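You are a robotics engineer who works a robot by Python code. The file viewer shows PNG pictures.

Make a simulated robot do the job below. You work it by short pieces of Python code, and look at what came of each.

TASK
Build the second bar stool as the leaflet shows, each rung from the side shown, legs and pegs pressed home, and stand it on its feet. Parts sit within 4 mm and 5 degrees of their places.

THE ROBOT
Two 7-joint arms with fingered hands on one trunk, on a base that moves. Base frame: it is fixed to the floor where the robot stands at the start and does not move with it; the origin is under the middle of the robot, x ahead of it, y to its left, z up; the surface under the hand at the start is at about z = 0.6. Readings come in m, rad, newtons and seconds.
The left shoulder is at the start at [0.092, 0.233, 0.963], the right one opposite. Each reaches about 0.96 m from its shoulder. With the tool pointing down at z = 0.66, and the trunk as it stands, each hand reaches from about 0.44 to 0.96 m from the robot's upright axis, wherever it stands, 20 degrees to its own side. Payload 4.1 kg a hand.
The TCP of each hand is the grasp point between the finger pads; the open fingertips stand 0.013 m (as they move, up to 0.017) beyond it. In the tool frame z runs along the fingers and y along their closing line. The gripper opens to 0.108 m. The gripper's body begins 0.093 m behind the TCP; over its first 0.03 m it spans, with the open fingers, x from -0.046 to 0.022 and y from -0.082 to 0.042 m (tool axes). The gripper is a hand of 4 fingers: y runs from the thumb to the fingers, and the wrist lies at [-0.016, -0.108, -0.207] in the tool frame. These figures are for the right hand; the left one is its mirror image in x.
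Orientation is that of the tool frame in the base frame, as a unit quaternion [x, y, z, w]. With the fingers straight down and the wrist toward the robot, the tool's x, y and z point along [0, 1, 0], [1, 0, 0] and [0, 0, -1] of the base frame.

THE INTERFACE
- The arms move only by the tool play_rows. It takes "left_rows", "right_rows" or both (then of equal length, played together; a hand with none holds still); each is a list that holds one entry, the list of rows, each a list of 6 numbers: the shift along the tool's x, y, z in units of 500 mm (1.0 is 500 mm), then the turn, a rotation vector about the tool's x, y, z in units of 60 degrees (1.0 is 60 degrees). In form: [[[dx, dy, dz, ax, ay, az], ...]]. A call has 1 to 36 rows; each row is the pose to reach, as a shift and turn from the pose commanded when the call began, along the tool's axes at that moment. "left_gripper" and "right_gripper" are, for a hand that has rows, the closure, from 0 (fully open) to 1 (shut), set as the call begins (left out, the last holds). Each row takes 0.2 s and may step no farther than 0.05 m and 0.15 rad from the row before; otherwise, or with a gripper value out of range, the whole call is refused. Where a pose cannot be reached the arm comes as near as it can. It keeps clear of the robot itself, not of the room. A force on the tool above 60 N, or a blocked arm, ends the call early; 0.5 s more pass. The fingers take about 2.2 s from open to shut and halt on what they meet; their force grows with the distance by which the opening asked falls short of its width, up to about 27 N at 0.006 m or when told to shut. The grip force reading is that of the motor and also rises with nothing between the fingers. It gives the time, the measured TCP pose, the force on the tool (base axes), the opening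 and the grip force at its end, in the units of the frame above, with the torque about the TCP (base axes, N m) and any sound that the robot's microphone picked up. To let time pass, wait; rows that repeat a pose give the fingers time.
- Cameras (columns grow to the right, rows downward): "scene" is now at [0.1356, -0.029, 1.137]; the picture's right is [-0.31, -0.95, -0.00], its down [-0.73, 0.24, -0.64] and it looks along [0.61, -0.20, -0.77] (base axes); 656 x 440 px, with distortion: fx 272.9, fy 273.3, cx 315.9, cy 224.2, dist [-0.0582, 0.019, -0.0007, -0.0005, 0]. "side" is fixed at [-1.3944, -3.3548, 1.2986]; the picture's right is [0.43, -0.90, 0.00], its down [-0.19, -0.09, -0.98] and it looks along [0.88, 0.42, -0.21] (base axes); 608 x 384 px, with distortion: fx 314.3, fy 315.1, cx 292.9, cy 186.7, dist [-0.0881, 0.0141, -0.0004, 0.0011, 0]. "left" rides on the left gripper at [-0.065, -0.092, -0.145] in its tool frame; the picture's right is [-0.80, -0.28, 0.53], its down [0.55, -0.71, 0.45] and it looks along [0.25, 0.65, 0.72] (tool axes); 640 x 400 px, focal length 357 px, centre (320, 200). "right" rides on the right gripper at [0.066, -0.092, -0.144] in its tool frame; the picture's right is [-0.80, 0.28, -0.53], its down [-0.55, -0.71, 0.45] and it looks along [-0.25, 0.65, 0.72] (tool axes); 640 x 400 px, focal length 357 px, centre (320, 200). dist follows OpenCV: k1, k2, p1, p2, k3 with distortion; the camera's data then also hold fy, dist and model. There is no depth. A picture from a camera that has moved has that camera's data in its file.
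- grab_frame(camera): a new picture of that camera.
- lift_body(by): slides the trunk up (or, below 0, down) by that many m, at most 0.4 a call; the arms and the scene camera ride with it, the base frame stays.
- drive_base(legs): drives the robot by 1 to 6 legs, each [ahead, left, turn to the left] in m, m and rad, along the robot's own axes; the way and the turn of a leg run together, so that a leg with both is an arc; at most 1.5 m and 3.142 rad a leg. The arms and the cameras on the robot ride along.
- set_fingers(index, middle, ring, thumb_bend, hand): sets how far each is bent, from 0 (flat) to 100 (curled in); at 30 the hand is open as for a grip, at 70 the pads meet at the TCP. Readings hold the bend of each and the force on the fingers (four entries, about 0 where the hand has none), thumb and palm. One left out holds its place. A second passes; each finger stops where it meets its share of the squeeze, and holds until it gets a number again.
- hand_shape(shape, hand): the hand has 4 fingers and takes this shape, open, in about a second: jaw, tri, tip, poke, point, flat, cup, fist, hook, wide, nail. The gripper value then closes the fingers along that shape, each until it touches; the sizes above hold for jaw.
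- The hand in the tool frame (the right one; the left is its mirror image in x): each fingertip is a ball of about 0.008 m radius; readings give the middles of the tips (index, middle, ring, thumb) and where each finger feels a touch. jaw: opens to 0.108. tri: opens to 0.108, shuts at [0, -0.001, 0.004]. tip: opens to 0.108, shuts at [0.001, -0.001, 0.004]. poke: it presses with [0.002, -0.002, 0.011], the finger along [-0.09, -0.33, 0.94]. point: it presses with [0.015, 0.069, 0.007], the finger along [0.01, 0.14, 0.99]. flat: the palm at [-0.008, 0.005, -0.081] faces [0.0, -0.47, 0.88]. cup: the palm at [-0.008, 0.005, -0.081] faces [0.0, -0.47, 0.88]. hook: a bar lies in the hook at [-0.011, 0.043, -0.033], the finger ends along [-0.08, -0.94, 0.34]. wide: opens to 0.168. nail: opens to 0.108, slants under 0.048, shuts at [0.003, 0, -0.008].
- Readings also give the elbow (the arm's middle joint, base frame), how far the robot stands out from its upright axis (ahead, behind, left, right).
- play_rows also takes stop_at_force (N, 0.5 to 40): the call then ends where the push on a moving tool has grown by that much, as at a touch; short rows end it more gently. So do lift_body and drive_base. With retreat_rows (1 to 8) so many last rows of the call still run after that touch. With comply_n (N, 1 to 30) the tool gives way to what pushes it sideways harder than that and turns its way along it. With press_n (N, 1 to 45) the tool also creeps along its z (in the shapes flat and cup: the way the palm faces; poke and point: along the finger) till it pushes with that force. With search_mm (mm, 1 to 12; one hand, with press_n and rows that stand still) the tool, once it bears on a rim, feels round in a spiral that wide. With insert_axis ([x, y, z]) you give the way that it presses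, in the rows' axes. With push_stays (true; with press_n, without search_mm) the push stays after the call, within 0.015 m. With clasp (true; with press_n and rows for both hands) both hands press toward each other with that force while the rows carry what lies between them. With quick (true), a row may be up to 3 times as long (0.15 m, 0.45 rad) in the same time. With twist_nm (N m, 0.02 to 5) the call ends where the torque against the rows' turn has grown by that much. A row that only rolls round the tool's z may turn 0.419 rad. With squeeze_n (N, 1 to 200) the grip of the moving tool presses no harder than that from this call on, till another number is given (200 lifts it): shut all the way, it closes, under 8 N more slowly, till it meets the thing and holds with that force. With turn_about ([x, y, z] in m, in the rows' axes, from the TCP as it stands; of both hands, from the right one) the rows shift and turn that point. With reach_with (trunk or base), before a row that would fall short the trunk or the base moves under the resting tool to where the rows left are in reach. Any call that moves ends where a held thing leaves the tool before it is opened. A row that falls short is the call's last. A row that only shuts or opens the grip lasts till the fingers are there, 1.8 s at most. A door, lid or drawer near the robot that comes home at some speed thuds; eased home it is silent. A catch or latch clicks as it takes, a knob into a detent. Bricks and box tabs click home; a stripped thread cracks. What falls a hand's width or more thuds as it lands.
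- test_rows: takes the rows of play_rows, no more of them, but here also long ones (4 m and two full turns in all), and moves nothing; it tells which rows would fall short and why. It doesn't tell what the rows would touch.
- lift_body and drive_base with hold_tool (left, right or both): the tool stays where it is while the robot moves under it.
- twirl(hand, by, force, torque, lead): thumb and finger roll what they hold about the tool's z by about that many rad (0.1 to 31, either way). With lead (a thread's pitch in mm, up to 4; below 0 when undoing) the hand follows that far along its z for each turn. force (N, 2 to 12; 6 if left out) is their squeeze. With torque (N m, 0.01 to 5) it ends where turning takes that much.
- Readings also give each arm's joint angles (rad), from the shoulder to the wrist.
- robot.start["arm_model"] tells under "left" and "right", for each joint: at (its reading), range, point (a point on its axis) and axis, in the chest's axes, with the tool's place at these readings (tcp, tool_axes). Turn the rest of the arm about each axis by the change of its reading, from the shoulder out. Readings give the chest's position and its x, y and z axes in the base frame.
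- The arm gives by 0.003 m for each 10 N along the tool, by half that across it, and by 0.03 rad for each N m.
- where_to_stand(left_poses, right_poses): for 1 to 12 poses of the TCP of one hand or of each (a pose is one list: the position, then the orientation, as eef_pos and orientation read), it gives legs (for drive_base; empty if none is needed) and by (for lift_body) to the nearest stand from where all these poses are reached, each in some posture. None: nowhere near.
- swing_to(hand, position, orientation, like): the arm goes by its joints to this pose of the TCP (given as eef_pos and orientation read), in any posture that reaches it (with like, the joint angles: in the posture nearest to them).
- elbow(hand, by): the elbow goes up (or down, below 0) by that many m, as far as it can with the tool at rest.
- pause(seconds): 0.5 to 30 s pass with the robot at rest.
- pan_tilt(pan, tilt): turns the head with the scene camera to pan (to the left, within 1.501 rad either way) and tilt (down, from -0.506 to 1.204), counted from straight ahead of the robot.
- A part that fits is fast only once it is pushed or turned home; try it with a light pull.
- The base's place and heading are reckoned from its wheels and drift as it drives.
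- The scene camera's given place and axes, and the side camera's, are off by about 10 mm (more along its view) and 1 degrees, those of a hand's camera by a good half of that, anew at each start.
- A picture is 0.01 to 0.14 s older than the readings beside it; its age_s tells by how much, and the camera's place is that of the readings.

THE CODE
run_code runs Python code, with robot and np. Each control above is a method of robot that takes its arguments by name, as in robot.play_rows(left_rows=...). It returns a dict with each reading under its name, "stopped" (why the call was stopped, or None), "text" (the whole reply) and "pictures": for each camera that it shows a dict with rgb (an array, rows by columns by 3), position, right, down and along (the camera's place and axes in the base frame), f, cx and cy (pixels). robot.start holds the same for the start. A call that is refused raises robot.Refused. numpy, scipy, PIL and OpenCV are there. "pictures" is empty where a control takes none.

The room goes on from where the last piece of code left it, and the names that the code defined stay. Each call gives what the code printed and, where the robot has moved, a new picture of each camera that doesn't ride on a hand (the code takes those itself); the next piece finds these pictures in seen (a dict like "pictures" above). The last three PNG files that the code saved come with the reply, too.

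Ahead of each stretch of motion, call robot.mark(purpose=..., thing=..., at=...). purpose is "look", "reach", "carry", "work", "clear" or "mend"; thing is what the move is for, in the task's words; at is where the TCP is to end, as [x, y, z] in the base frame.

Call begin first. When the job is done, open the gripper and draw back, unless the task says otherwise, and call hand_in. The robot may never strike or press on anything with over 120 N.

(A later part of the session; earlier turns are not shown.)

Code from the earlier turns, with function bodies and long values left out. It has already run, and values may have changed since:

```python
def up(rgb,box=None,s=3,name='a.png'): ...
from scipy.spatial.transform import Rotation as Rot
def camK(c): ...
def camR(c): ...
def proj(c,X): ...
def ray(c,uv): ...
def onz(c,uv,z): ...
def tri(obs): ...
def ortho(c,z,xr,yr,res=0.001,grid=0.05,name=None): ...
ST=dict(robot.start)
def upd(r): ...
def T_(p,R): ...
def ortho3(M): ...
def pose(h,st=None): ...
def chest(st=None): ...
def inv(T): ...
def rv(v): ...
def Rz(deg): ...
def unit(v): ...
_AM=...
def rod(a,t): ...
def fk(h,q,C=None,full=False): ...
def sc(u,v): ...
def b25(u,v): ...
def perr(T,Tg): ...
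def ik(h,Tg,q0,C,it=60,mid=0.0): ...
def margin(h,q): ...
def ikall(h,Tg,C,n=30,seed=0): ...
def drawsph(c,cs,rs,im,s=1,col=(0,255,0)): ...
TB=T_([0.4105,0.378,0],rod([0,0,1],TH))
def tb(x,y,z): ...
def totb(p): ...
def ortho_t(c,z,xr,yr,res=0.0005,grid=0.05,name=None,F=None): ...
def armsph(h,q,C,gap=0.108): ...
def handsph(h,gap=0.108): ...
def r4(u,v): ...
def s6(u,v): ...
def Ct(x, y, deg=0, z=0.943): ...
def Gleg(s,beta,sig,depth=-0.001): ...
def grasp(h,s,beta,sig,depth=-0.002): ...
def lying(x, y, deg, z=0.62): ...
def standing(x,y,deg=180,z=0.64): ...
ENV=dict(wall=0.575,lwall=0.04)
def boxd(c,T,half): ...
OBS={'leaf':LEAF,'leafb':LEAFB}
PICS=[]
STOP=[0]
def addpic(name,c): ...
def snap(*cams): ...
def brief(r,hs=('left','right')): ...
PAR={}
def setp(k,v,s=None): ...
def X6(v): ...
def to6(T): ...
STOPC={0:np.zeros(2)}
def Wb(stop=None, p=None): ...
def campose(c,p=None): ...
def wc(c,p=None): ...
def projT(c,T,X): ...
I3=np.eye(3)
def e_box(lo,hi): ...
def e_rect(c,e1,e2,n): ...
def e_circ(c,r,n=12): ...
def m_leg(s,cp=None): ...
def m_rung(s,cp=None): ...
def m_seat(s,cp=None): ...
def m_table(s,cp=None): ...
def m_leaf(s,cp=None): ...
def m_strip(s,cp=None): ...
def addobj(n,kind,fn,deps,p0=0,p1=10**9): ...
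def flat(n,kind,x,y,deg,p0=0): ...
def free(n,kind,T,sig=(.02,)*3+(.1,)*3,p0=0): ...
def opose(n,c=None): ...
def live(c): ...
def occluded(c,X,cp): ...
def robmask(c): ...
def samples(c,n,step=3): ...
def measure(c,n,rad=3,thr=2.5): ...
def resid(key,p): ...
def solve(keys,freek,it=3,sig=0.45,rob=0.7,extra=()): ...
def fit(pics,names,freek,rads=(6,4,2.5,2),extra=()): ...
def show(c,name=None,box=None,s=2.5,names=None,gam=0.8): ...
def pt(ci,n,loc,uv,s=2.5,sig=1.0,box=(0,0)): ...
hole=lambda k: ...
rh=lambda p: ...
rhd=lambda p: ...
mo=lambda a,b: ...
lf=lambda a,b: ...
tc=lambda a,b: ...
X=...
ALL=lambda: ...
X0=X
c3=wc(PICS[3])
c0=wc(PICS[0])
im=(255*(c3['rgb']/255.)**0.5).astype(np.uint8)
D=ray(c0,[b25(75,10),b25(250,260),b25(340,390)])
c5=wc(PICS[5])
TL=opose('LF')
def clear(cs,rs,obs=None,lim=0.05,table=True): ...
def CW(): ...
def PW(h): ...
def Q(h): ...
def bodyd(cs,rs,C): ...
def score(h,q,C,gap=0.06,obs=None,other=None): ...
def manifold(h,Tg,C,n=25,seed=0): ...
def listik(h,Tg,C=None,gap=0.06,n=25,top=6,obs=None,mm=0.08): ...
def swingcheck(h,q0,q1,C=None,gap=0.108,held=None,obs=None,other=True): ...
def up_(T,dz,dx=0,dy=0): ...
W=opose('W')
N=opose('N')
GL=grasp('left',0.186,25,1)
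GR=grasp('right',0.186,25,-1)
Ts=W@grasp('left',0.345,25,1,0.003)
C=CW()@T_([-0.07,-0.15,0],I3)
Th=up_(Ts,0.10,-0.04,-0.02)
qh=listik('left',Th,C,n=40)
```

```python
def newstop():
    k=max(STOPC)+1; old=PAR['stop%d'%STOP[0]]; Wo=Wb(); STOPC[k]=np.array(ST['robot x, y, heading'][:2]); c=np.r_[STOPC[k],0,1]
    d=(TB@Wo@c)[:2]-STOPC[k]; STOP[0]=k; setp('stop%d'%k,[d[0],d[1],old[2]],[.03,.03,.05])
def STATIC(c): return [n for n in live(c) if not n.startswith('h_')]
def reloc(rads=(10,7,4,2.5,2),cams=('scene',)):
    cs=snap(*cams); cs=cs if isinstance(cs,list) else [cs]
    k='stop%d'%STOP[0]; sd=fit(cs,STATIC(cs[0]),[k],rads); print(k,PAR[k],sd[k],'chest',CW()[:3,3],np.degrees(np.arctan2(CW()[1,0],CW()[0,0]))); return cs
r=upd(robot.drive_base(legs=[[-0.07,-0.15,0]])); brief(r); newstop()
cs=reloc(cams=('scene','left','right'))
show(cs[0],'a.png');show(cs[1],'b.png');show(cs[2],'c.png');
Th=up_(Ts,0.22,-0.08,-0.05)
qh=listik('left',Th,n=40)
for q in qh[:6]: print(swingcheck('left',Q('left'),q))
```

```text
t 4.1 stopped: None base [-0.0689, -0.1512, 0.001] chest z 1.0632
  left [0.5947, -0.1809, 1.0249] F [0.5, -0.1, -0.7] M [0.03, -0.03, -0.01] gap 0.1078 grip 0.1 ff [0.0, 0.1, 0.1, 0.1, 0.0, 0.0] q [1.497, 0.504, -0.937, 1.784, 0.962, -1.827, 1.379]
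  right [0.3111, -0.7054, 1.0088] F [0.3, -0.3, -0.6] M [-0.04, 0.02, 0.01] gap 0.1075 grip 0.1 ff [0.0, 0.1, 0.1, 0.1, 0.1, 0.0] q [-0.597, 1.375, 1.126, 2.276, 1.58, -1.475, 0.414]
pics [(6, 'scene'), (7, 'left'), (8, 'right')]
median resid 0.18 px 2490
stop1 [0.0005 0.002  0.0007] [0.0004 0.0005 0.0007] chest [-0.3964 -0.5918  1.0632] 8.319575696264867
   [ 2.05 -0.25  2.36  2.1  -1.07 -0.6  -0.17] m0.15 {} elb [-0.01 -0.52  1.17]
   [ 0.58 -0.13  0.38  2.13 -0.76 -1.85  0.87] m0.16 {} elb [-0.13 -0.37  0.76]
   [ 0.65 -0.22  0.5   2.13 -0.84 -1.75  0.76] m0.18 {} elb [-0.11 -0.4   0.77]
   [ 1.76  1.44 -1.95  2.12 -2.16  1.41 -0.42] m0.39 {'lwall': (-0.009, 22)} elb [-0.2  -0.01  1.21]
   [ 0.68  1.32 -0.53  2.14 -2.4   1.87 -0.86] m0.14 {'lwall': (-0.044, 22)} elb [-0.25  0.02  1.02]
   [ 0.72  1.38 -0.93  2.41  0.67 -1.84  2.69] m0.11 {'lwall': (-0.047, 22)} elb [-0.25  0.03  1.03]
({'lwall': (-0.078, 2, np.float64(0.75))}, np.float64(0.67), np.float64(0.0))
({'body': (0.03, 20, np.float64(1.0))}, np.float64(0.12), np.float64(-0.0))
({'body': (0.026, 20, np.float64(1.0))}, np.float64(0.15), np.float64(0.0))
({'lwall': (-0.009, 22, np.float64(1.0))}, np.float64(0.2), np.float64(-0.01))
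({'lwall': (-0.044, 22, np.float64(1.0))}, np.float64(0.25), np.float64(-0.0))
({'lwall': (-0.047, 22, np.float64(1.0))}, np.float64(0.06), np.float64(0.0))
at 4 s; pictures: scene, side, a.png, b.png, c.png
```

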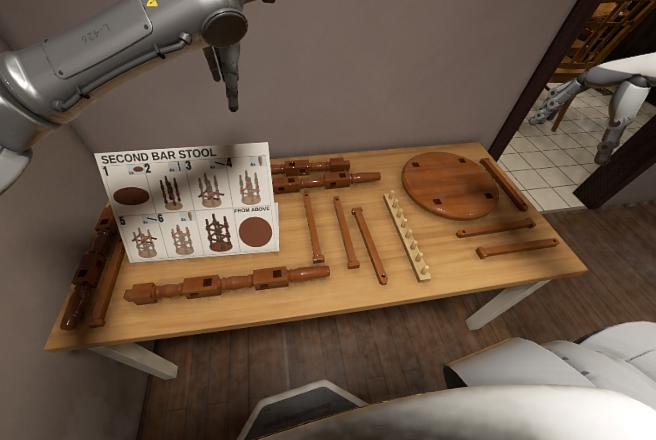

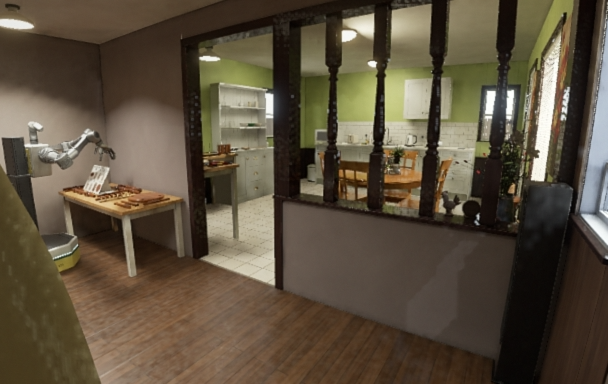

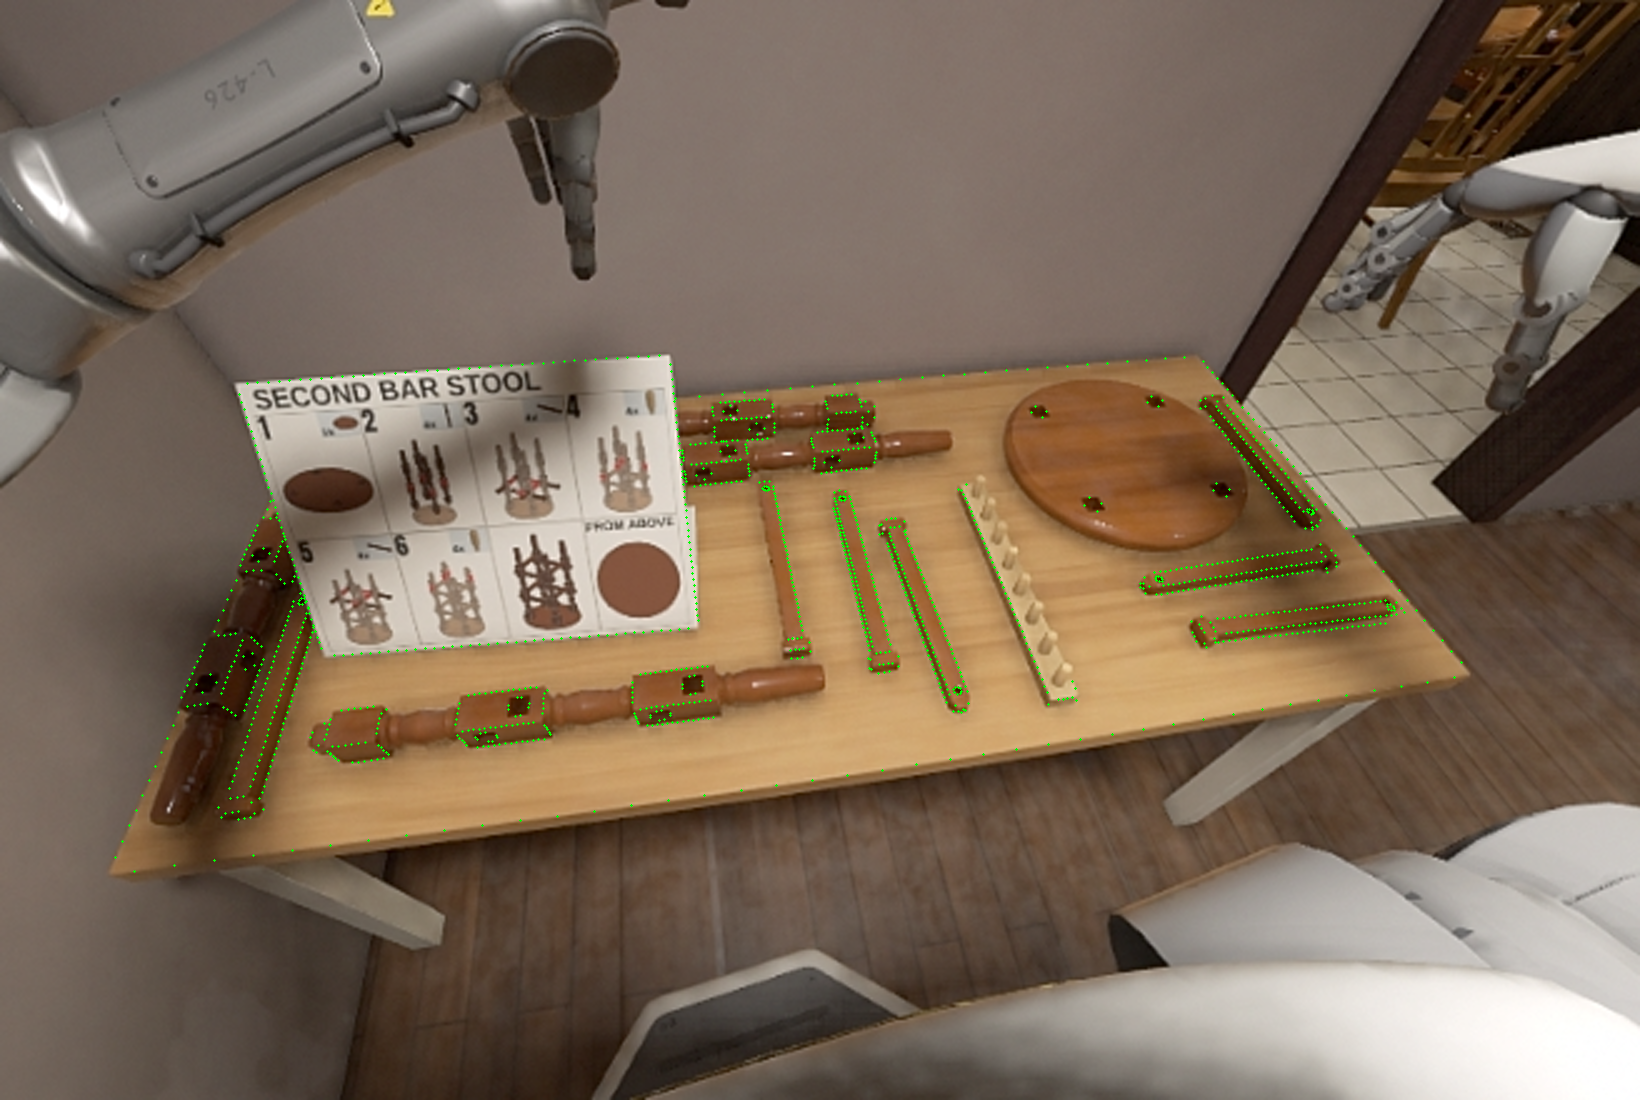

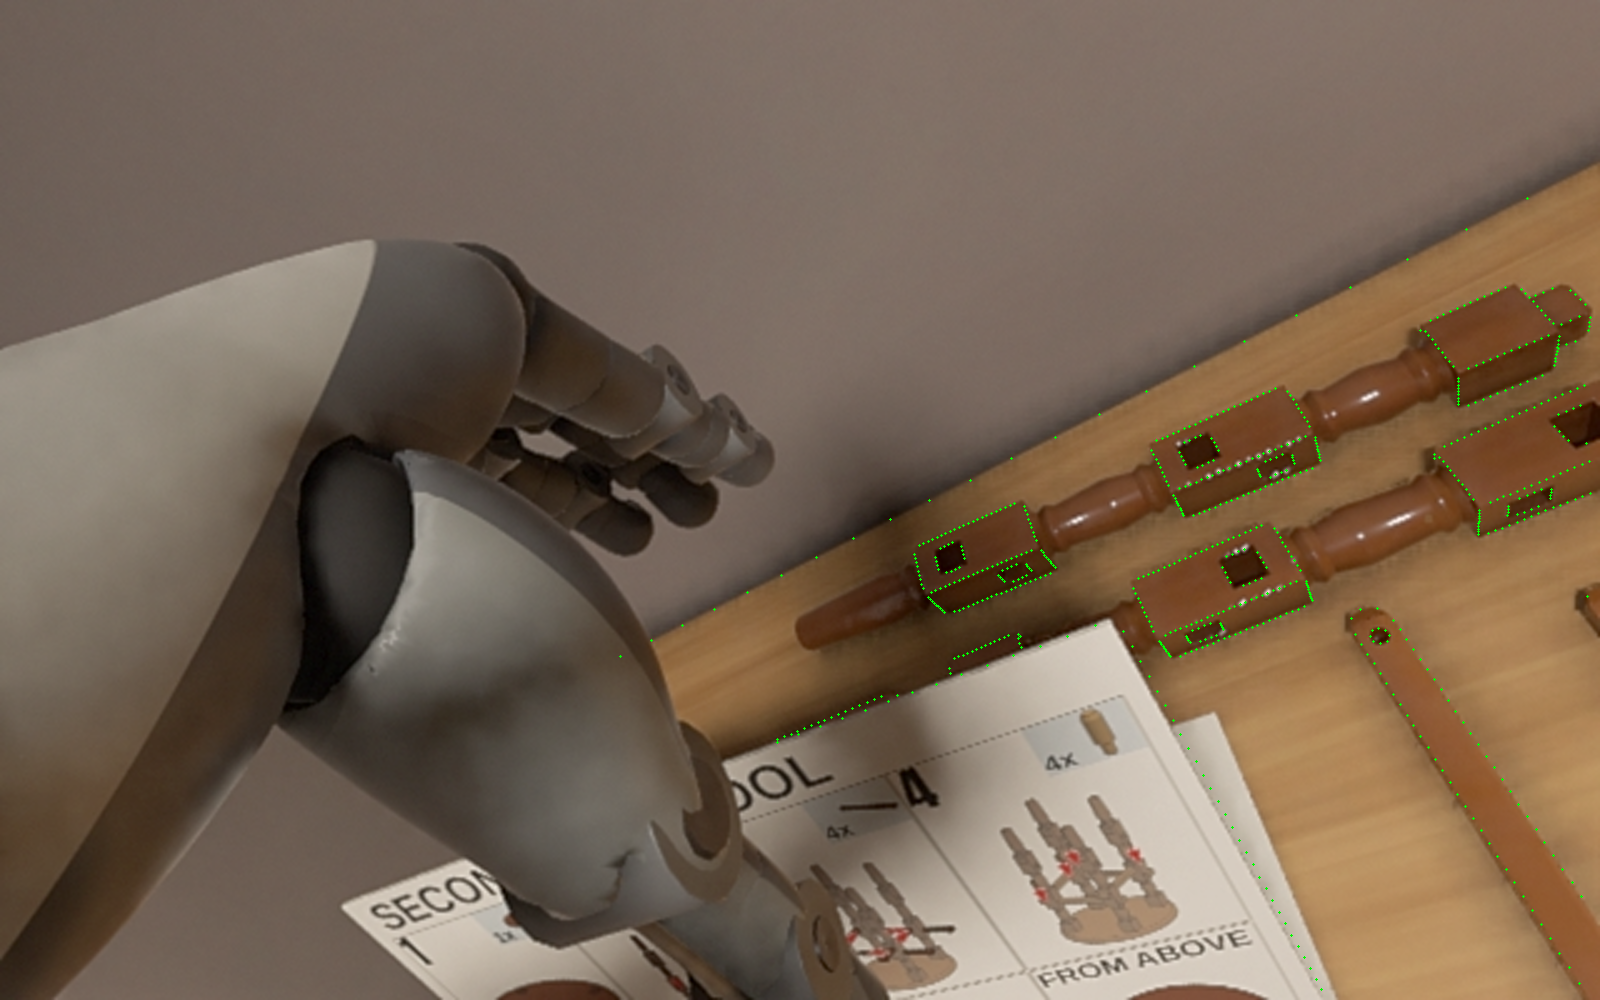

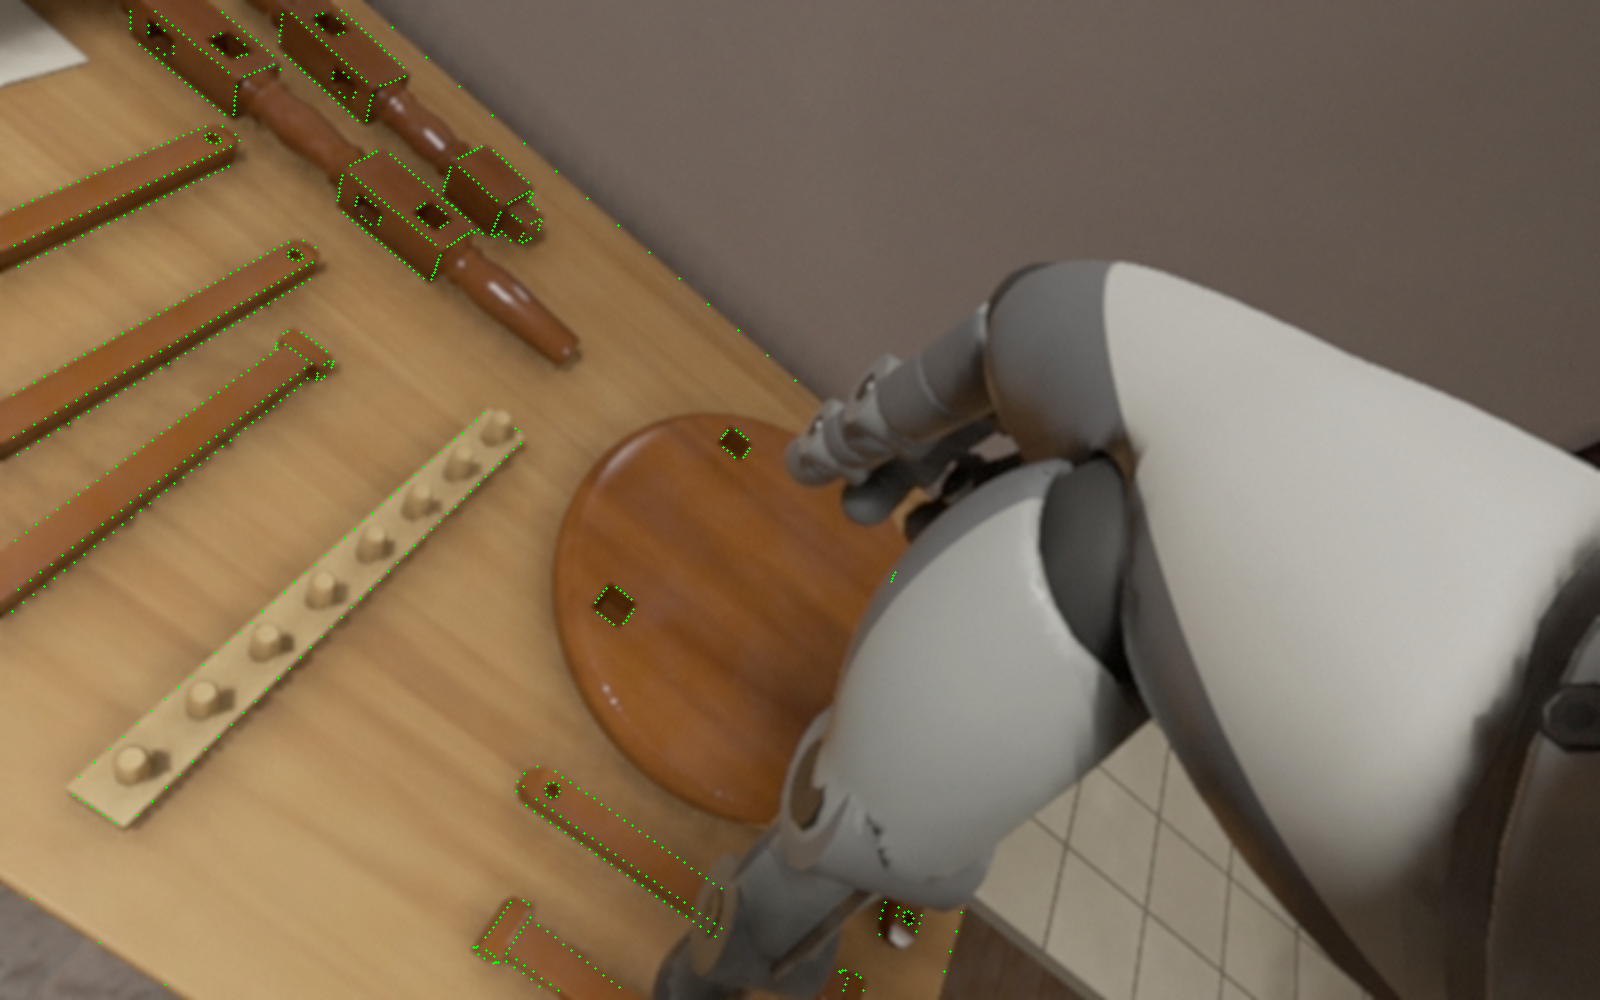

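```python
C=CW()
for beta,dz,dx in((25,0.12,-0.12),(40,0.14,-0.10),(40,0.16,-0.14),(50,0.16,-0.10),(35,0.12,-0.14)):
    Th=up_(W@grasp('left',0.345,beta,1,0.003),dz,dx,-0.03)
    q,a,b=ik('left',Th,[0.25,0.3,0.0,1.96,-0.3,-1.7,1.6],C); print(beta,dz,dx,q.round(2),a<.001,swingcheck('left',Q('left'),q))
```

```text
25 0.12 -0.12 [ 0.12  0.31 -0.02  2.21 -0.33 -1.86  1.5 ] True ({'leaf': (0.025, 0, np.float64(0.54)), 'leafb': (0.048, 0, np.float64(0.67)), 'lwall': (0.052, 5, np.float64(1.0))}, np.float64(0.09), np.float64(0.0))
40 0.14 -0.1 [ 0.05  0.27  0.01  2.25 -0.35 -1.62  1.62] True ({'leaf': (0.024, 0, np.float64(0.58)), 'leafb': (0.049, 2, np.float64(0.67)), 'lwall': (0.052, 5, np.float64(1.0))}, np.float64(0.09), np.float64(0.0))
40 0.16 -0.14 [ 0.    0.28  0.04  2.38 -0.32 -1.69  1.57] True ({'leaf': (0.041, 1, np.float64(0.54)), 'lwall': (0.052, 5, np.float64(1.0))}, np.float64(0.08), np.float64(0.0))
50 0.16 -0.1 [-0.01  0.24  0.03  2.3  -0.36 -1.45  1.69] True ({'leaf': (0.027, 1, np.float64(0.58)), 'leafb': (0.053, 2, np.float64(0.67)), 'lwall': (0.052, 5, np.float64(1.0))}, np.float64(0.09), np.float64(0.0))
35 0.12 -0.14 [-0.02  0.27  0.01  2.3  -0.34 -1.66  1.57] True ({'leaf': (0.021, 0, np.float64(0.54)), 'leafb': (0.043, 1, np.float64(0.62)), 'leafc': (0.059, 1, np.float64(0.71)), 'lwall': (0.052, 5, np.float64(1.0))}, np.float64(0.09), np.float64(0.0))
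at 4 s; pictures: none, as the robot has not moved
```

```python
def tobase(T): return inv(Wb())@T
def mark(purpose,thing,T): robot.mark(purpose=purpose,thing=thing,at=[round(float(x),4) for x in tobase(T)[:3,3]])
def swing(h,T,q=None):
    B=tobase(T); kw={} if q is None else dict(like=[float(x) for x in q])
    r=upd(robot.swing_to(hand=h,position=[float(x) for x in B[:3,3]],orientation=[float(x) for x in Rot.from_matrix(B[:3,:3]).as_quat()],**kw)); brief(r,(h,)); print('  err',perr(PW(h),T)); return r
def interp(A,B,t):
    return T_(A[:3,3]+(B[:3,3]-A[:3,3])*t,A[:3,:3]@rv(Rot.from_matrix(A[:3,:3].T@B[:3,:3]).as_rotvec()*t))
def dense(Ts,v=0.04,w=0.13,blend=0.03):
    # dense polyline with rounded corners and its 'cost' in rows
    L=lambda A,B:max(np.linalg.norm(A[:3,3]-B[:3,3])/v,Rot.from_matrix(A[:3,:3].T@B[:3,:3]).magnitude()/w,1e-6)
    P=[Ts[0]]
    for i in range(1,len(Ts)):
        if i<len(Ts)-1 and blend>0:
            A,B,C_=Ts[i-1:i+2]; a=interp(B,A,min(0.45,blend/v/L(A,B))); c=interp(B,C_,min(0.45,blend/v/L(B,C_)))
            P+=[interp(interp(a,B,t),interp(B,c,t),t) for t in np.linspace(0,1,6)]
        else: P.append(Ts[i])
    return P,np.r_[0,np.cumsum([L(a,b) for a,b in zip(P[:-1],P[1:])])]
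def resample(P,s,n,ease=True):
    u=np.minimum(np.minimum(np.arange(1,n+1)/2.0,np.arange(n,0,-1)/3.0),1) if ease else np.ones(n); u=np.cumsum(u)/u.sum()*s[-1]; out=[]
    for x in u:
        i=min(np.searchsorted(s,x,'right')-1,len(P)-2); out.append(interp(P[i],P[i+1],min(1,(x-s[i])/(s[i+1]-s[i]))))
    return out
def torows(T0,Ts):
    out=[]
    for T in Ts:
        D=inv(T0)@T; out.append([float(x) for x in np.r_[D[:3,3]/0.5,Rot.from_matrix(D[:3,:3]).as_rotvec()/(np.pi/3)]])
    return out
def plan(paths,v=0.04,w=0.13,blend=0.03,nmin=1,ease=True):
    D={h:dense([PW(h)]+list(Ts),v,w,blend) for h,Ts in paths.items()}
    n=max(nmin,int(np.ceil(max(s[-1] for P,s in D.values())+(1.5 if ease else 0))))
    return {h:resample(P,s,n,ease) for h,(P,s) in D.items()}
def track(h,Ts,C=None,q0=None,gap=0.06,held=None,obs=None,mid=0.0):
    C=CW() if C is None else C; q=Q(h) if q0 is None else np.array(q0); worst={}; mm=9; err=0
    for i,T in enumerate(Ts):
        q,a,b=ik(h,T,q,C,25,mid); err=max(err,a,b*.3); mm=min(mm,margin(h,q)); cs,rs=armsph(h,q,C,gap)
        if held is not None: cs=np.r_[cs,held[0]@T[:3,:3].T+T[:3,3]]; rs=np.r_[rs,held[1]]
        c=clear(cs,rs,obs,0.05); bd=bodyd(cs,rs,C)
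        if bd.min()<0.03: c['body']=(round(float(bd.min()),3),int(bd.argmin()))
        for k,v in c.items():
            if k not in worst or v[0]<worst[k][0]: worst[k]=v+(i,)
    print('  track',h,len(Ts),'rows err %.4f margin %.2f'%(err,mm),q.round(2),worst); return q
def test(rows):
    r=robot.test_rows(**{h+'_rows':[torows(PW(h),Ts[:: max(1,-(-len(Ts)//35))][:35]+[Ts[-1]])] for h,Ts in rows.items()}); print('  test:',r['text'][:500]); return r
def play(rows,grip=None,hold=0,quiet=False,**kw):
    rows={h:list(Ts)+[Ts[-1]]*hold for h,Ts in rows.items()}; n=len(next(iter(rows.values()))); k=-(-n//36); T0={h:PW(h) for h in rows}
    for j in range(k):
        a,b=j*n//k,(j+1)*n//k; args={h+'_rows':[torows(T0[h] if j==0 else Ts[a-1],Ts[a:b])] for h,Ts in rows.items()}
        if grip and j==0: args.update({h+'_gripper':float(g) for h,g in grip.items()})
        r=upd(robot.play_rows(**args,**kw)); r.pop('pictures',None)
        if r['stopped']: break
    if not quiet:
        brief(r,tuple(rows))
        for h in rows: print('  err',h,perr(PW(h),rows[h][-1]))
        ex=[l for l in r['text'].split('\n') if l.split(':')[0] not in KNOWN]
        if ex: print('  TEXT',ex)
    return r
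KNOWN=set(robot.start.keys())
def go(h,Ts,grip=None,v=0.04,w=0.13,blend=0.03,nmin=1,**kw):
    if isinstance(Ts,np.ndarray): Ts=[Ts]
    return play(plan({h:Ts},v,w,blend,nmin),None if grip is None else {h:grip},**kw)
Th=up_(W@grasp('left',0.345,40,1,0.003),0.16,-0.14,-0.03)
mark('reach','leg by the left wall',Ts)
swing('left',Th,[0,0.28,0.04,2.38,-0.32,-1.69,1.57])
cs=snap('scene','left'); show(cs[0],'a.png'); show(cs[1],'b.png');
```

```text
t 7.2 stopped: stopped (left hand): the arm was blocked; the commanded pose is now the measured one base [-0.0689, -0.1512, 0.001] chest z 1.0642
  left [0.4568, 0.2598, 0.7869] F [0.5, 0.2, 0.5] M [-0.02, -0.01, 0.02] gap 0.1076 grip 0.1 ff [0.1, 0.0, 0.1, 0.0, 0.0, 0.0] q [0.093, 1.047, -0.473, 2.398, 0.087, -1.702, 2.402]
  err [-0.0365  0.0203  0.0044  0.0227 -0.049   0.0831]
pics [(9, 'scene'), (10, 'left')]
at 7 s; pictures: scene, side, a.png, b.png
```

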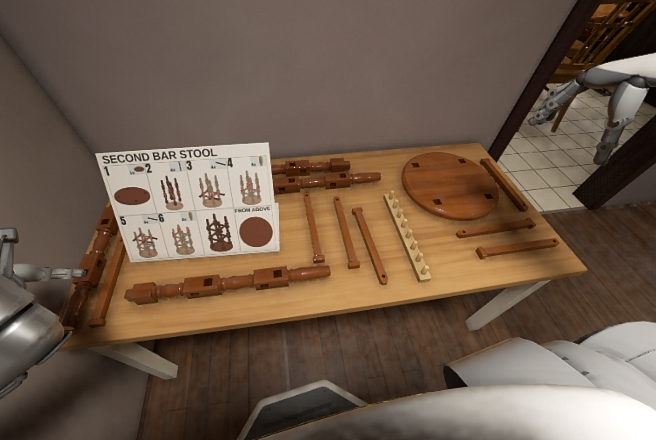

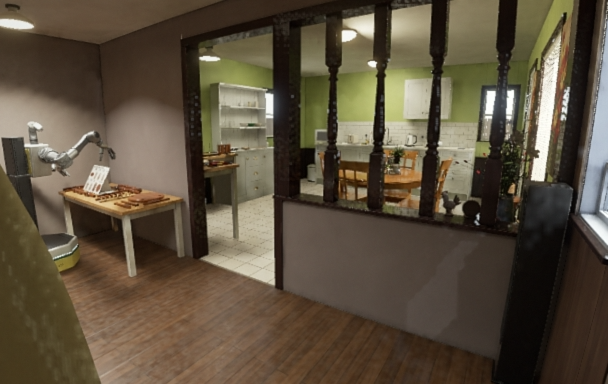

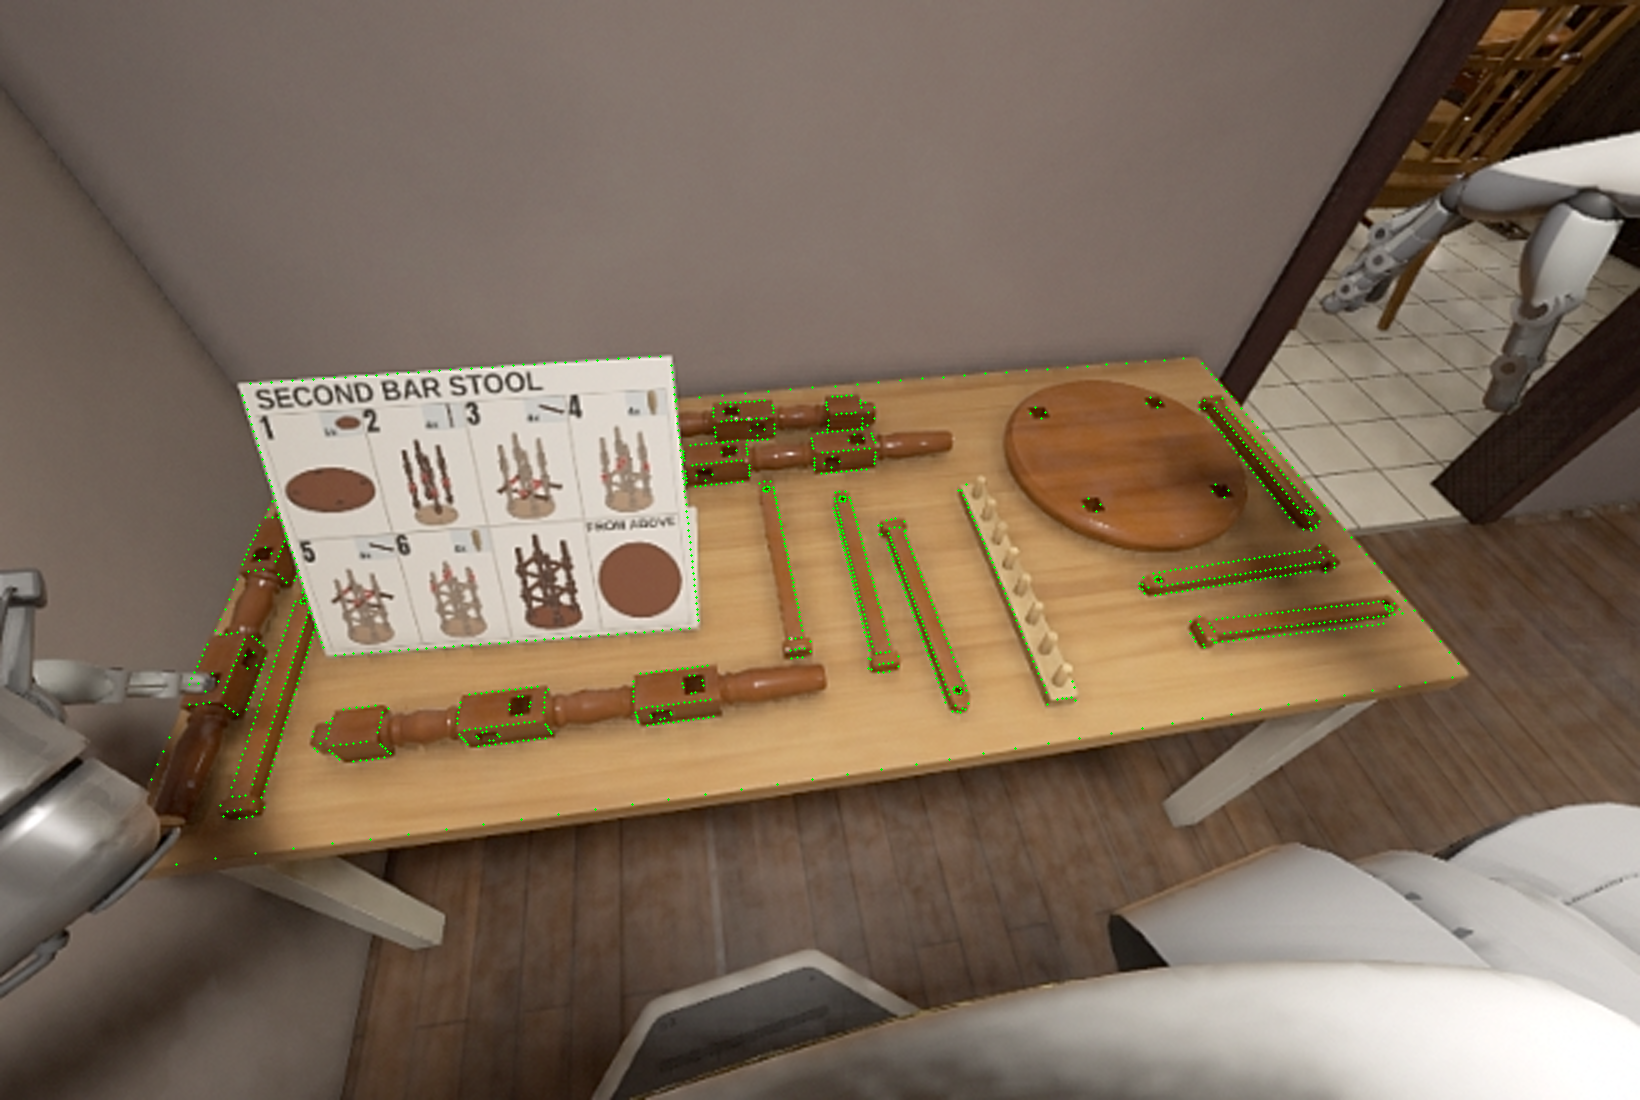

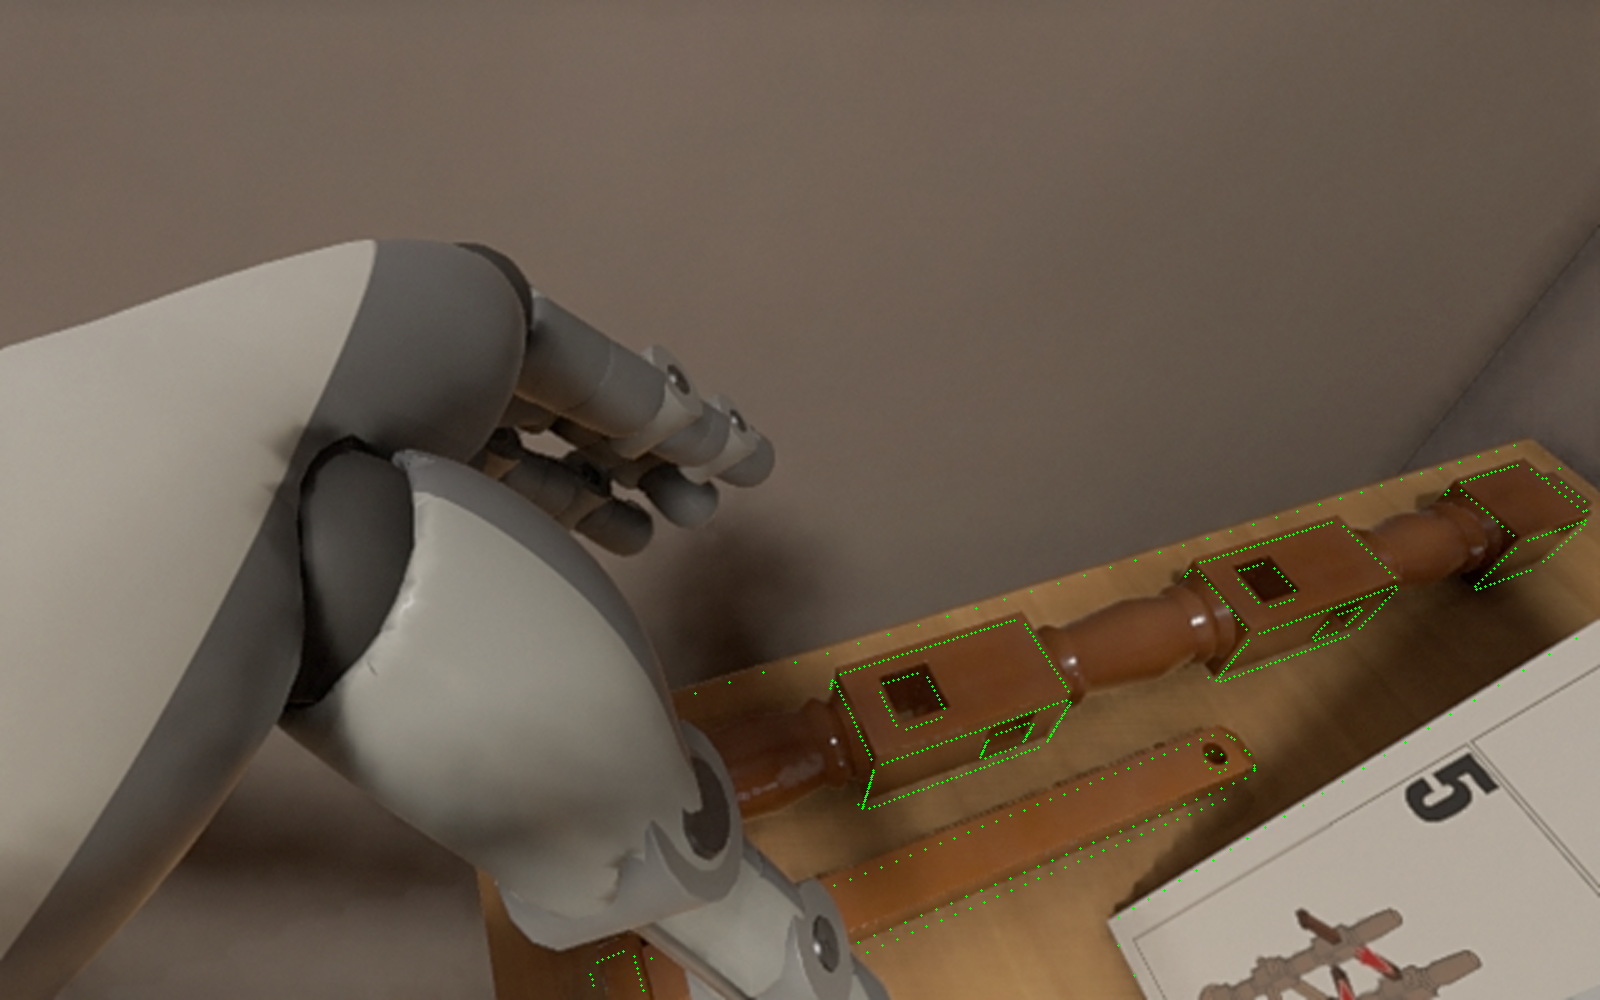

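```python
print(ST['text'])
print('elbow',(Wb()@np.r_[ST['left_elbow'],1]))
print(clear(*armsph('left',Q('left'),CW())))
print(fk('left',Q('left'),CW(),True)[1])
import inspect
print([m for m in dir(robot) if not m.startswith('_')])
```

```text
time: 7.2
left_eef_pos: [0.4568, 0.2598, 0.7869]
left_orientation: [0.104, 0.942, -0.048, 0.316]
left_ft_force: [0.5, 0.2, 0.5]
left_moment: [-0.02, -0.01, 0.02]
left_finger_gap: 0.1076
left_gripper_force: 0.1
left_shape: jaw
left_bend: [30.0, 30.0, 30.0, 30.0]
left_finger forces: [0.1, 0.0, 0.1, 0.0, 0.0, 0.0]
left_fingertips: [[-0.0093, 0.0614, 0.0044], [0.01, 0.0615, 0.0044], [0.0272, 0.0614, -0.0002], [0.0069, -0.0604, 0.001]]
left_joint angles: [0.093, 1.047, -0.473, 2.398, 0.087, -1.702, 2.402]
left_elbow: [0.0559, 0.4121, 0.8636]
right_eef_pos: [0.3108, -0.7055, 1.0089]
right_orientation: [0.707, 0.707, 0.0, -0.002]
right_ft_force: [0.0, 0.1, -0.3]
right_moment: [-0.03, 0.01, 0.04]
right_finger_gap: 0.1075
right_gripper_force: 0.2
right_shape: jaw
right_bend: [30.0, 30.0, 30.0, 30.0]
right_finger forces: [0.0, 0.0, 0.1, 0.0, 0.0, 0.0]
right_fingertips: [[0.0092, 0.061, 0.0033], [-0.0099, 0.062, 0.004], [-0.0279, 0.0621, 0.0], [-0.0074, -0.0614, 0.0015]]
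right_joint angles: [-0.597, 1.375, 1.119, 2.271, 1.578, -1.471, 0.41]
right_elbow: [-0.0941, -0.7629, 1.0388]
the left forearm leant on something, up to 34 N
trunk travel left (down, up): [-0.571, 0.369]
robot x, y, heading: [-0.0689, -0.1512, 0.001]
stands out: [0.56, 0.289, 0.643, 0.683]
chest position: [-0.0694, -0.1499, 1.0642]
chest axes: [[1.0, -0.0001, -0.0015], [0.0001, 1.0, 0.0008], [0.0015, -0.0008, 1.0]]
head pan, tilt: [-0.312, 0.878]
stops so far: 1
stopped (left hand): the arm was blocked; the commanded pose is now the measured one
elbow [-0.356  -0.0154  0.8636  1.    ]
{'lwall': (-0.007, 22)}
[[-0.3563 -0.414   1.0643]
 [-0.3649 -0.3409  1.0643]
 [-0.3715 -0.2415  1.0071]
 [-0.3571 -0.0134  0.8638]
 [-0.2645 -0.0733  0.8623]
 [-0.0867 -0.1997  0.9463]
 [-0.0577 -0.1697  0.9106]]
['Refused', 'start']
at 7 s; pictures: none, as the robot has not moved
```

```python
mark('mend','left elbow off the wall',PW('left'))
r=upd(robot.elbow(hand='left',by=-0.16)); brief(r,('left',)); print([l for l in r['text'].split('\n') if l.split(':')[0] not in KNOWN])
print('elbow',(Wb()@np.r_[ST['left_elbow'],1]))
cs=snap('scene','left')
sd=fit(PICS,None,ALL(),(3,2,2),extra=X0)
for k in ALL(): print(k,PAR[k],sd[k])
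show(cs[1],'a.png');
```

```text
t 8.8 stopped: None base [-0.0689, -0.1512, 0.001] chest z 1.0645
  left [0.4572, 0.2583, 0.7875] F [-0.5, 0.0, 0.7] M [-0.02, 0.02, 0.03] gap 0.1076 grip 0.1 ff [0.0, 0.1, 0.1, 0.0, 0.1, 0.0] q [0.073, 0.363, -0.047, 2.332, -0.227, -1.747, 1.628]
['stops so far: 1']
elbow [-0.326  -0.2042  0.7086  1.    ]
pics [(11, 'scene'), (12, 'left')]
median resid 0.17 px 10480
cam_scene [ 0.0009  0.001  -0.0019 -0.0185 -0.0043 -0.0215] [0.0017 0.0016 0.0033 0.0008 0.0015 0.0018]
cam_left [ 0.0046 -0.      0.0059 -0.0065  0.0008  0.0014] [0.001  0.0013 0.0036 0.0014 0.0017 0.0019]
cam_right [ 0.0028 -0.0042 -0.0061 -0.0099 -0.0008  0.0031] [0.0025 0.0012 0.0033 0.0016 0.0015 0.0018]
zt [0.5978] [0.0034]
leg [0.0392 0.0206 0.0232 0.0489 0.1262 0.2112 0.1739 0.1507 0.1865 0.0205] [0.0001 0.0002 0.0002 0.0002 0.0002 0.0003 0.0002 0.0003 0.0003 0.0001]
rung [0.0198 0.019  0.2454 0.2324 0.0047 0.0142 0.0308 0.0183 0.0075 0.0038] [0.0001 0.0002 0.0005 0.0003 0.0001 0.0001 0.0002 0.0002 0.0004 0.0005]
seat [0.0925 0.0234] [0.0002 0.0002]
table [0.6142 1.4291] [0.0009 0.0019]
leaf [0.4193 0.2976] [0.0004 0.0004]
strip [0.3195 0.0322 0.017 ] [0.0007 0.0003 0.0005]
th [0.0316] [0.0005]
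T [-0.0229 -0.0026  0.0021] [0.0016 0.0015 0.0023]
LF [-0.002  -0.0098  0.0006 -0.1482  0.0194  0.0149] [0.0015 0.0027 0.0025 0.0031 0.0028 0.0016]
S [ 0.3604 -1.1692  0.0055] [0.0028 0.0018 0.0027]
W [ 0.5101 -0.0538  3.1419] [0.0016 0.0018 0.0025]
N [ 0.0793 -0.1955 -1.5692] [0.0014 0.0014 0.0024]
F1 [ 0.4207 -0.4374 -1.5667] [0.0017 0.0016 0.0025]
F2 [ 0.4968 -0.8205  1.5292] [0.0022 0.0017 0.0024]
r1 [ 0.1323 -0.6701  0.0131] [0.0018 0.0014 0.0025]
r2 [ 0.1008 -0.7621 -0.004 ] [0.0019 0.0014 0.0025]
r3 [ 0.2758 -0.8183  3.1899] [0.0021 0.0015 0.0024]
SP [ 0.0186 -0.9404  0.004 ] [0.0022 0.0016 0.0028]
r4 [ 0.029  -0.1119  0.0106] [0.0015 0.0014 0.0026]
r5 [ 0.1562 -1.3481  1.5962] [0.003  0.0018 0.0027]
r6 [ 0.0768 -1.1461 -1.603 ] [0.0026 0.0017 0.003 ]
r7 [ 0.4578 -1.375  -3.1367] [0.0032 0.002  0.0031]
r8 [ 0.435  -0.1398 -1.5723] [0.0018 0.0017 0.0049]
stop1 [ 0.0009  0.0017 -0.0002] [0.0005 0.0006 0.0007]
at 9 s; pictures: scene, side, a.png
```

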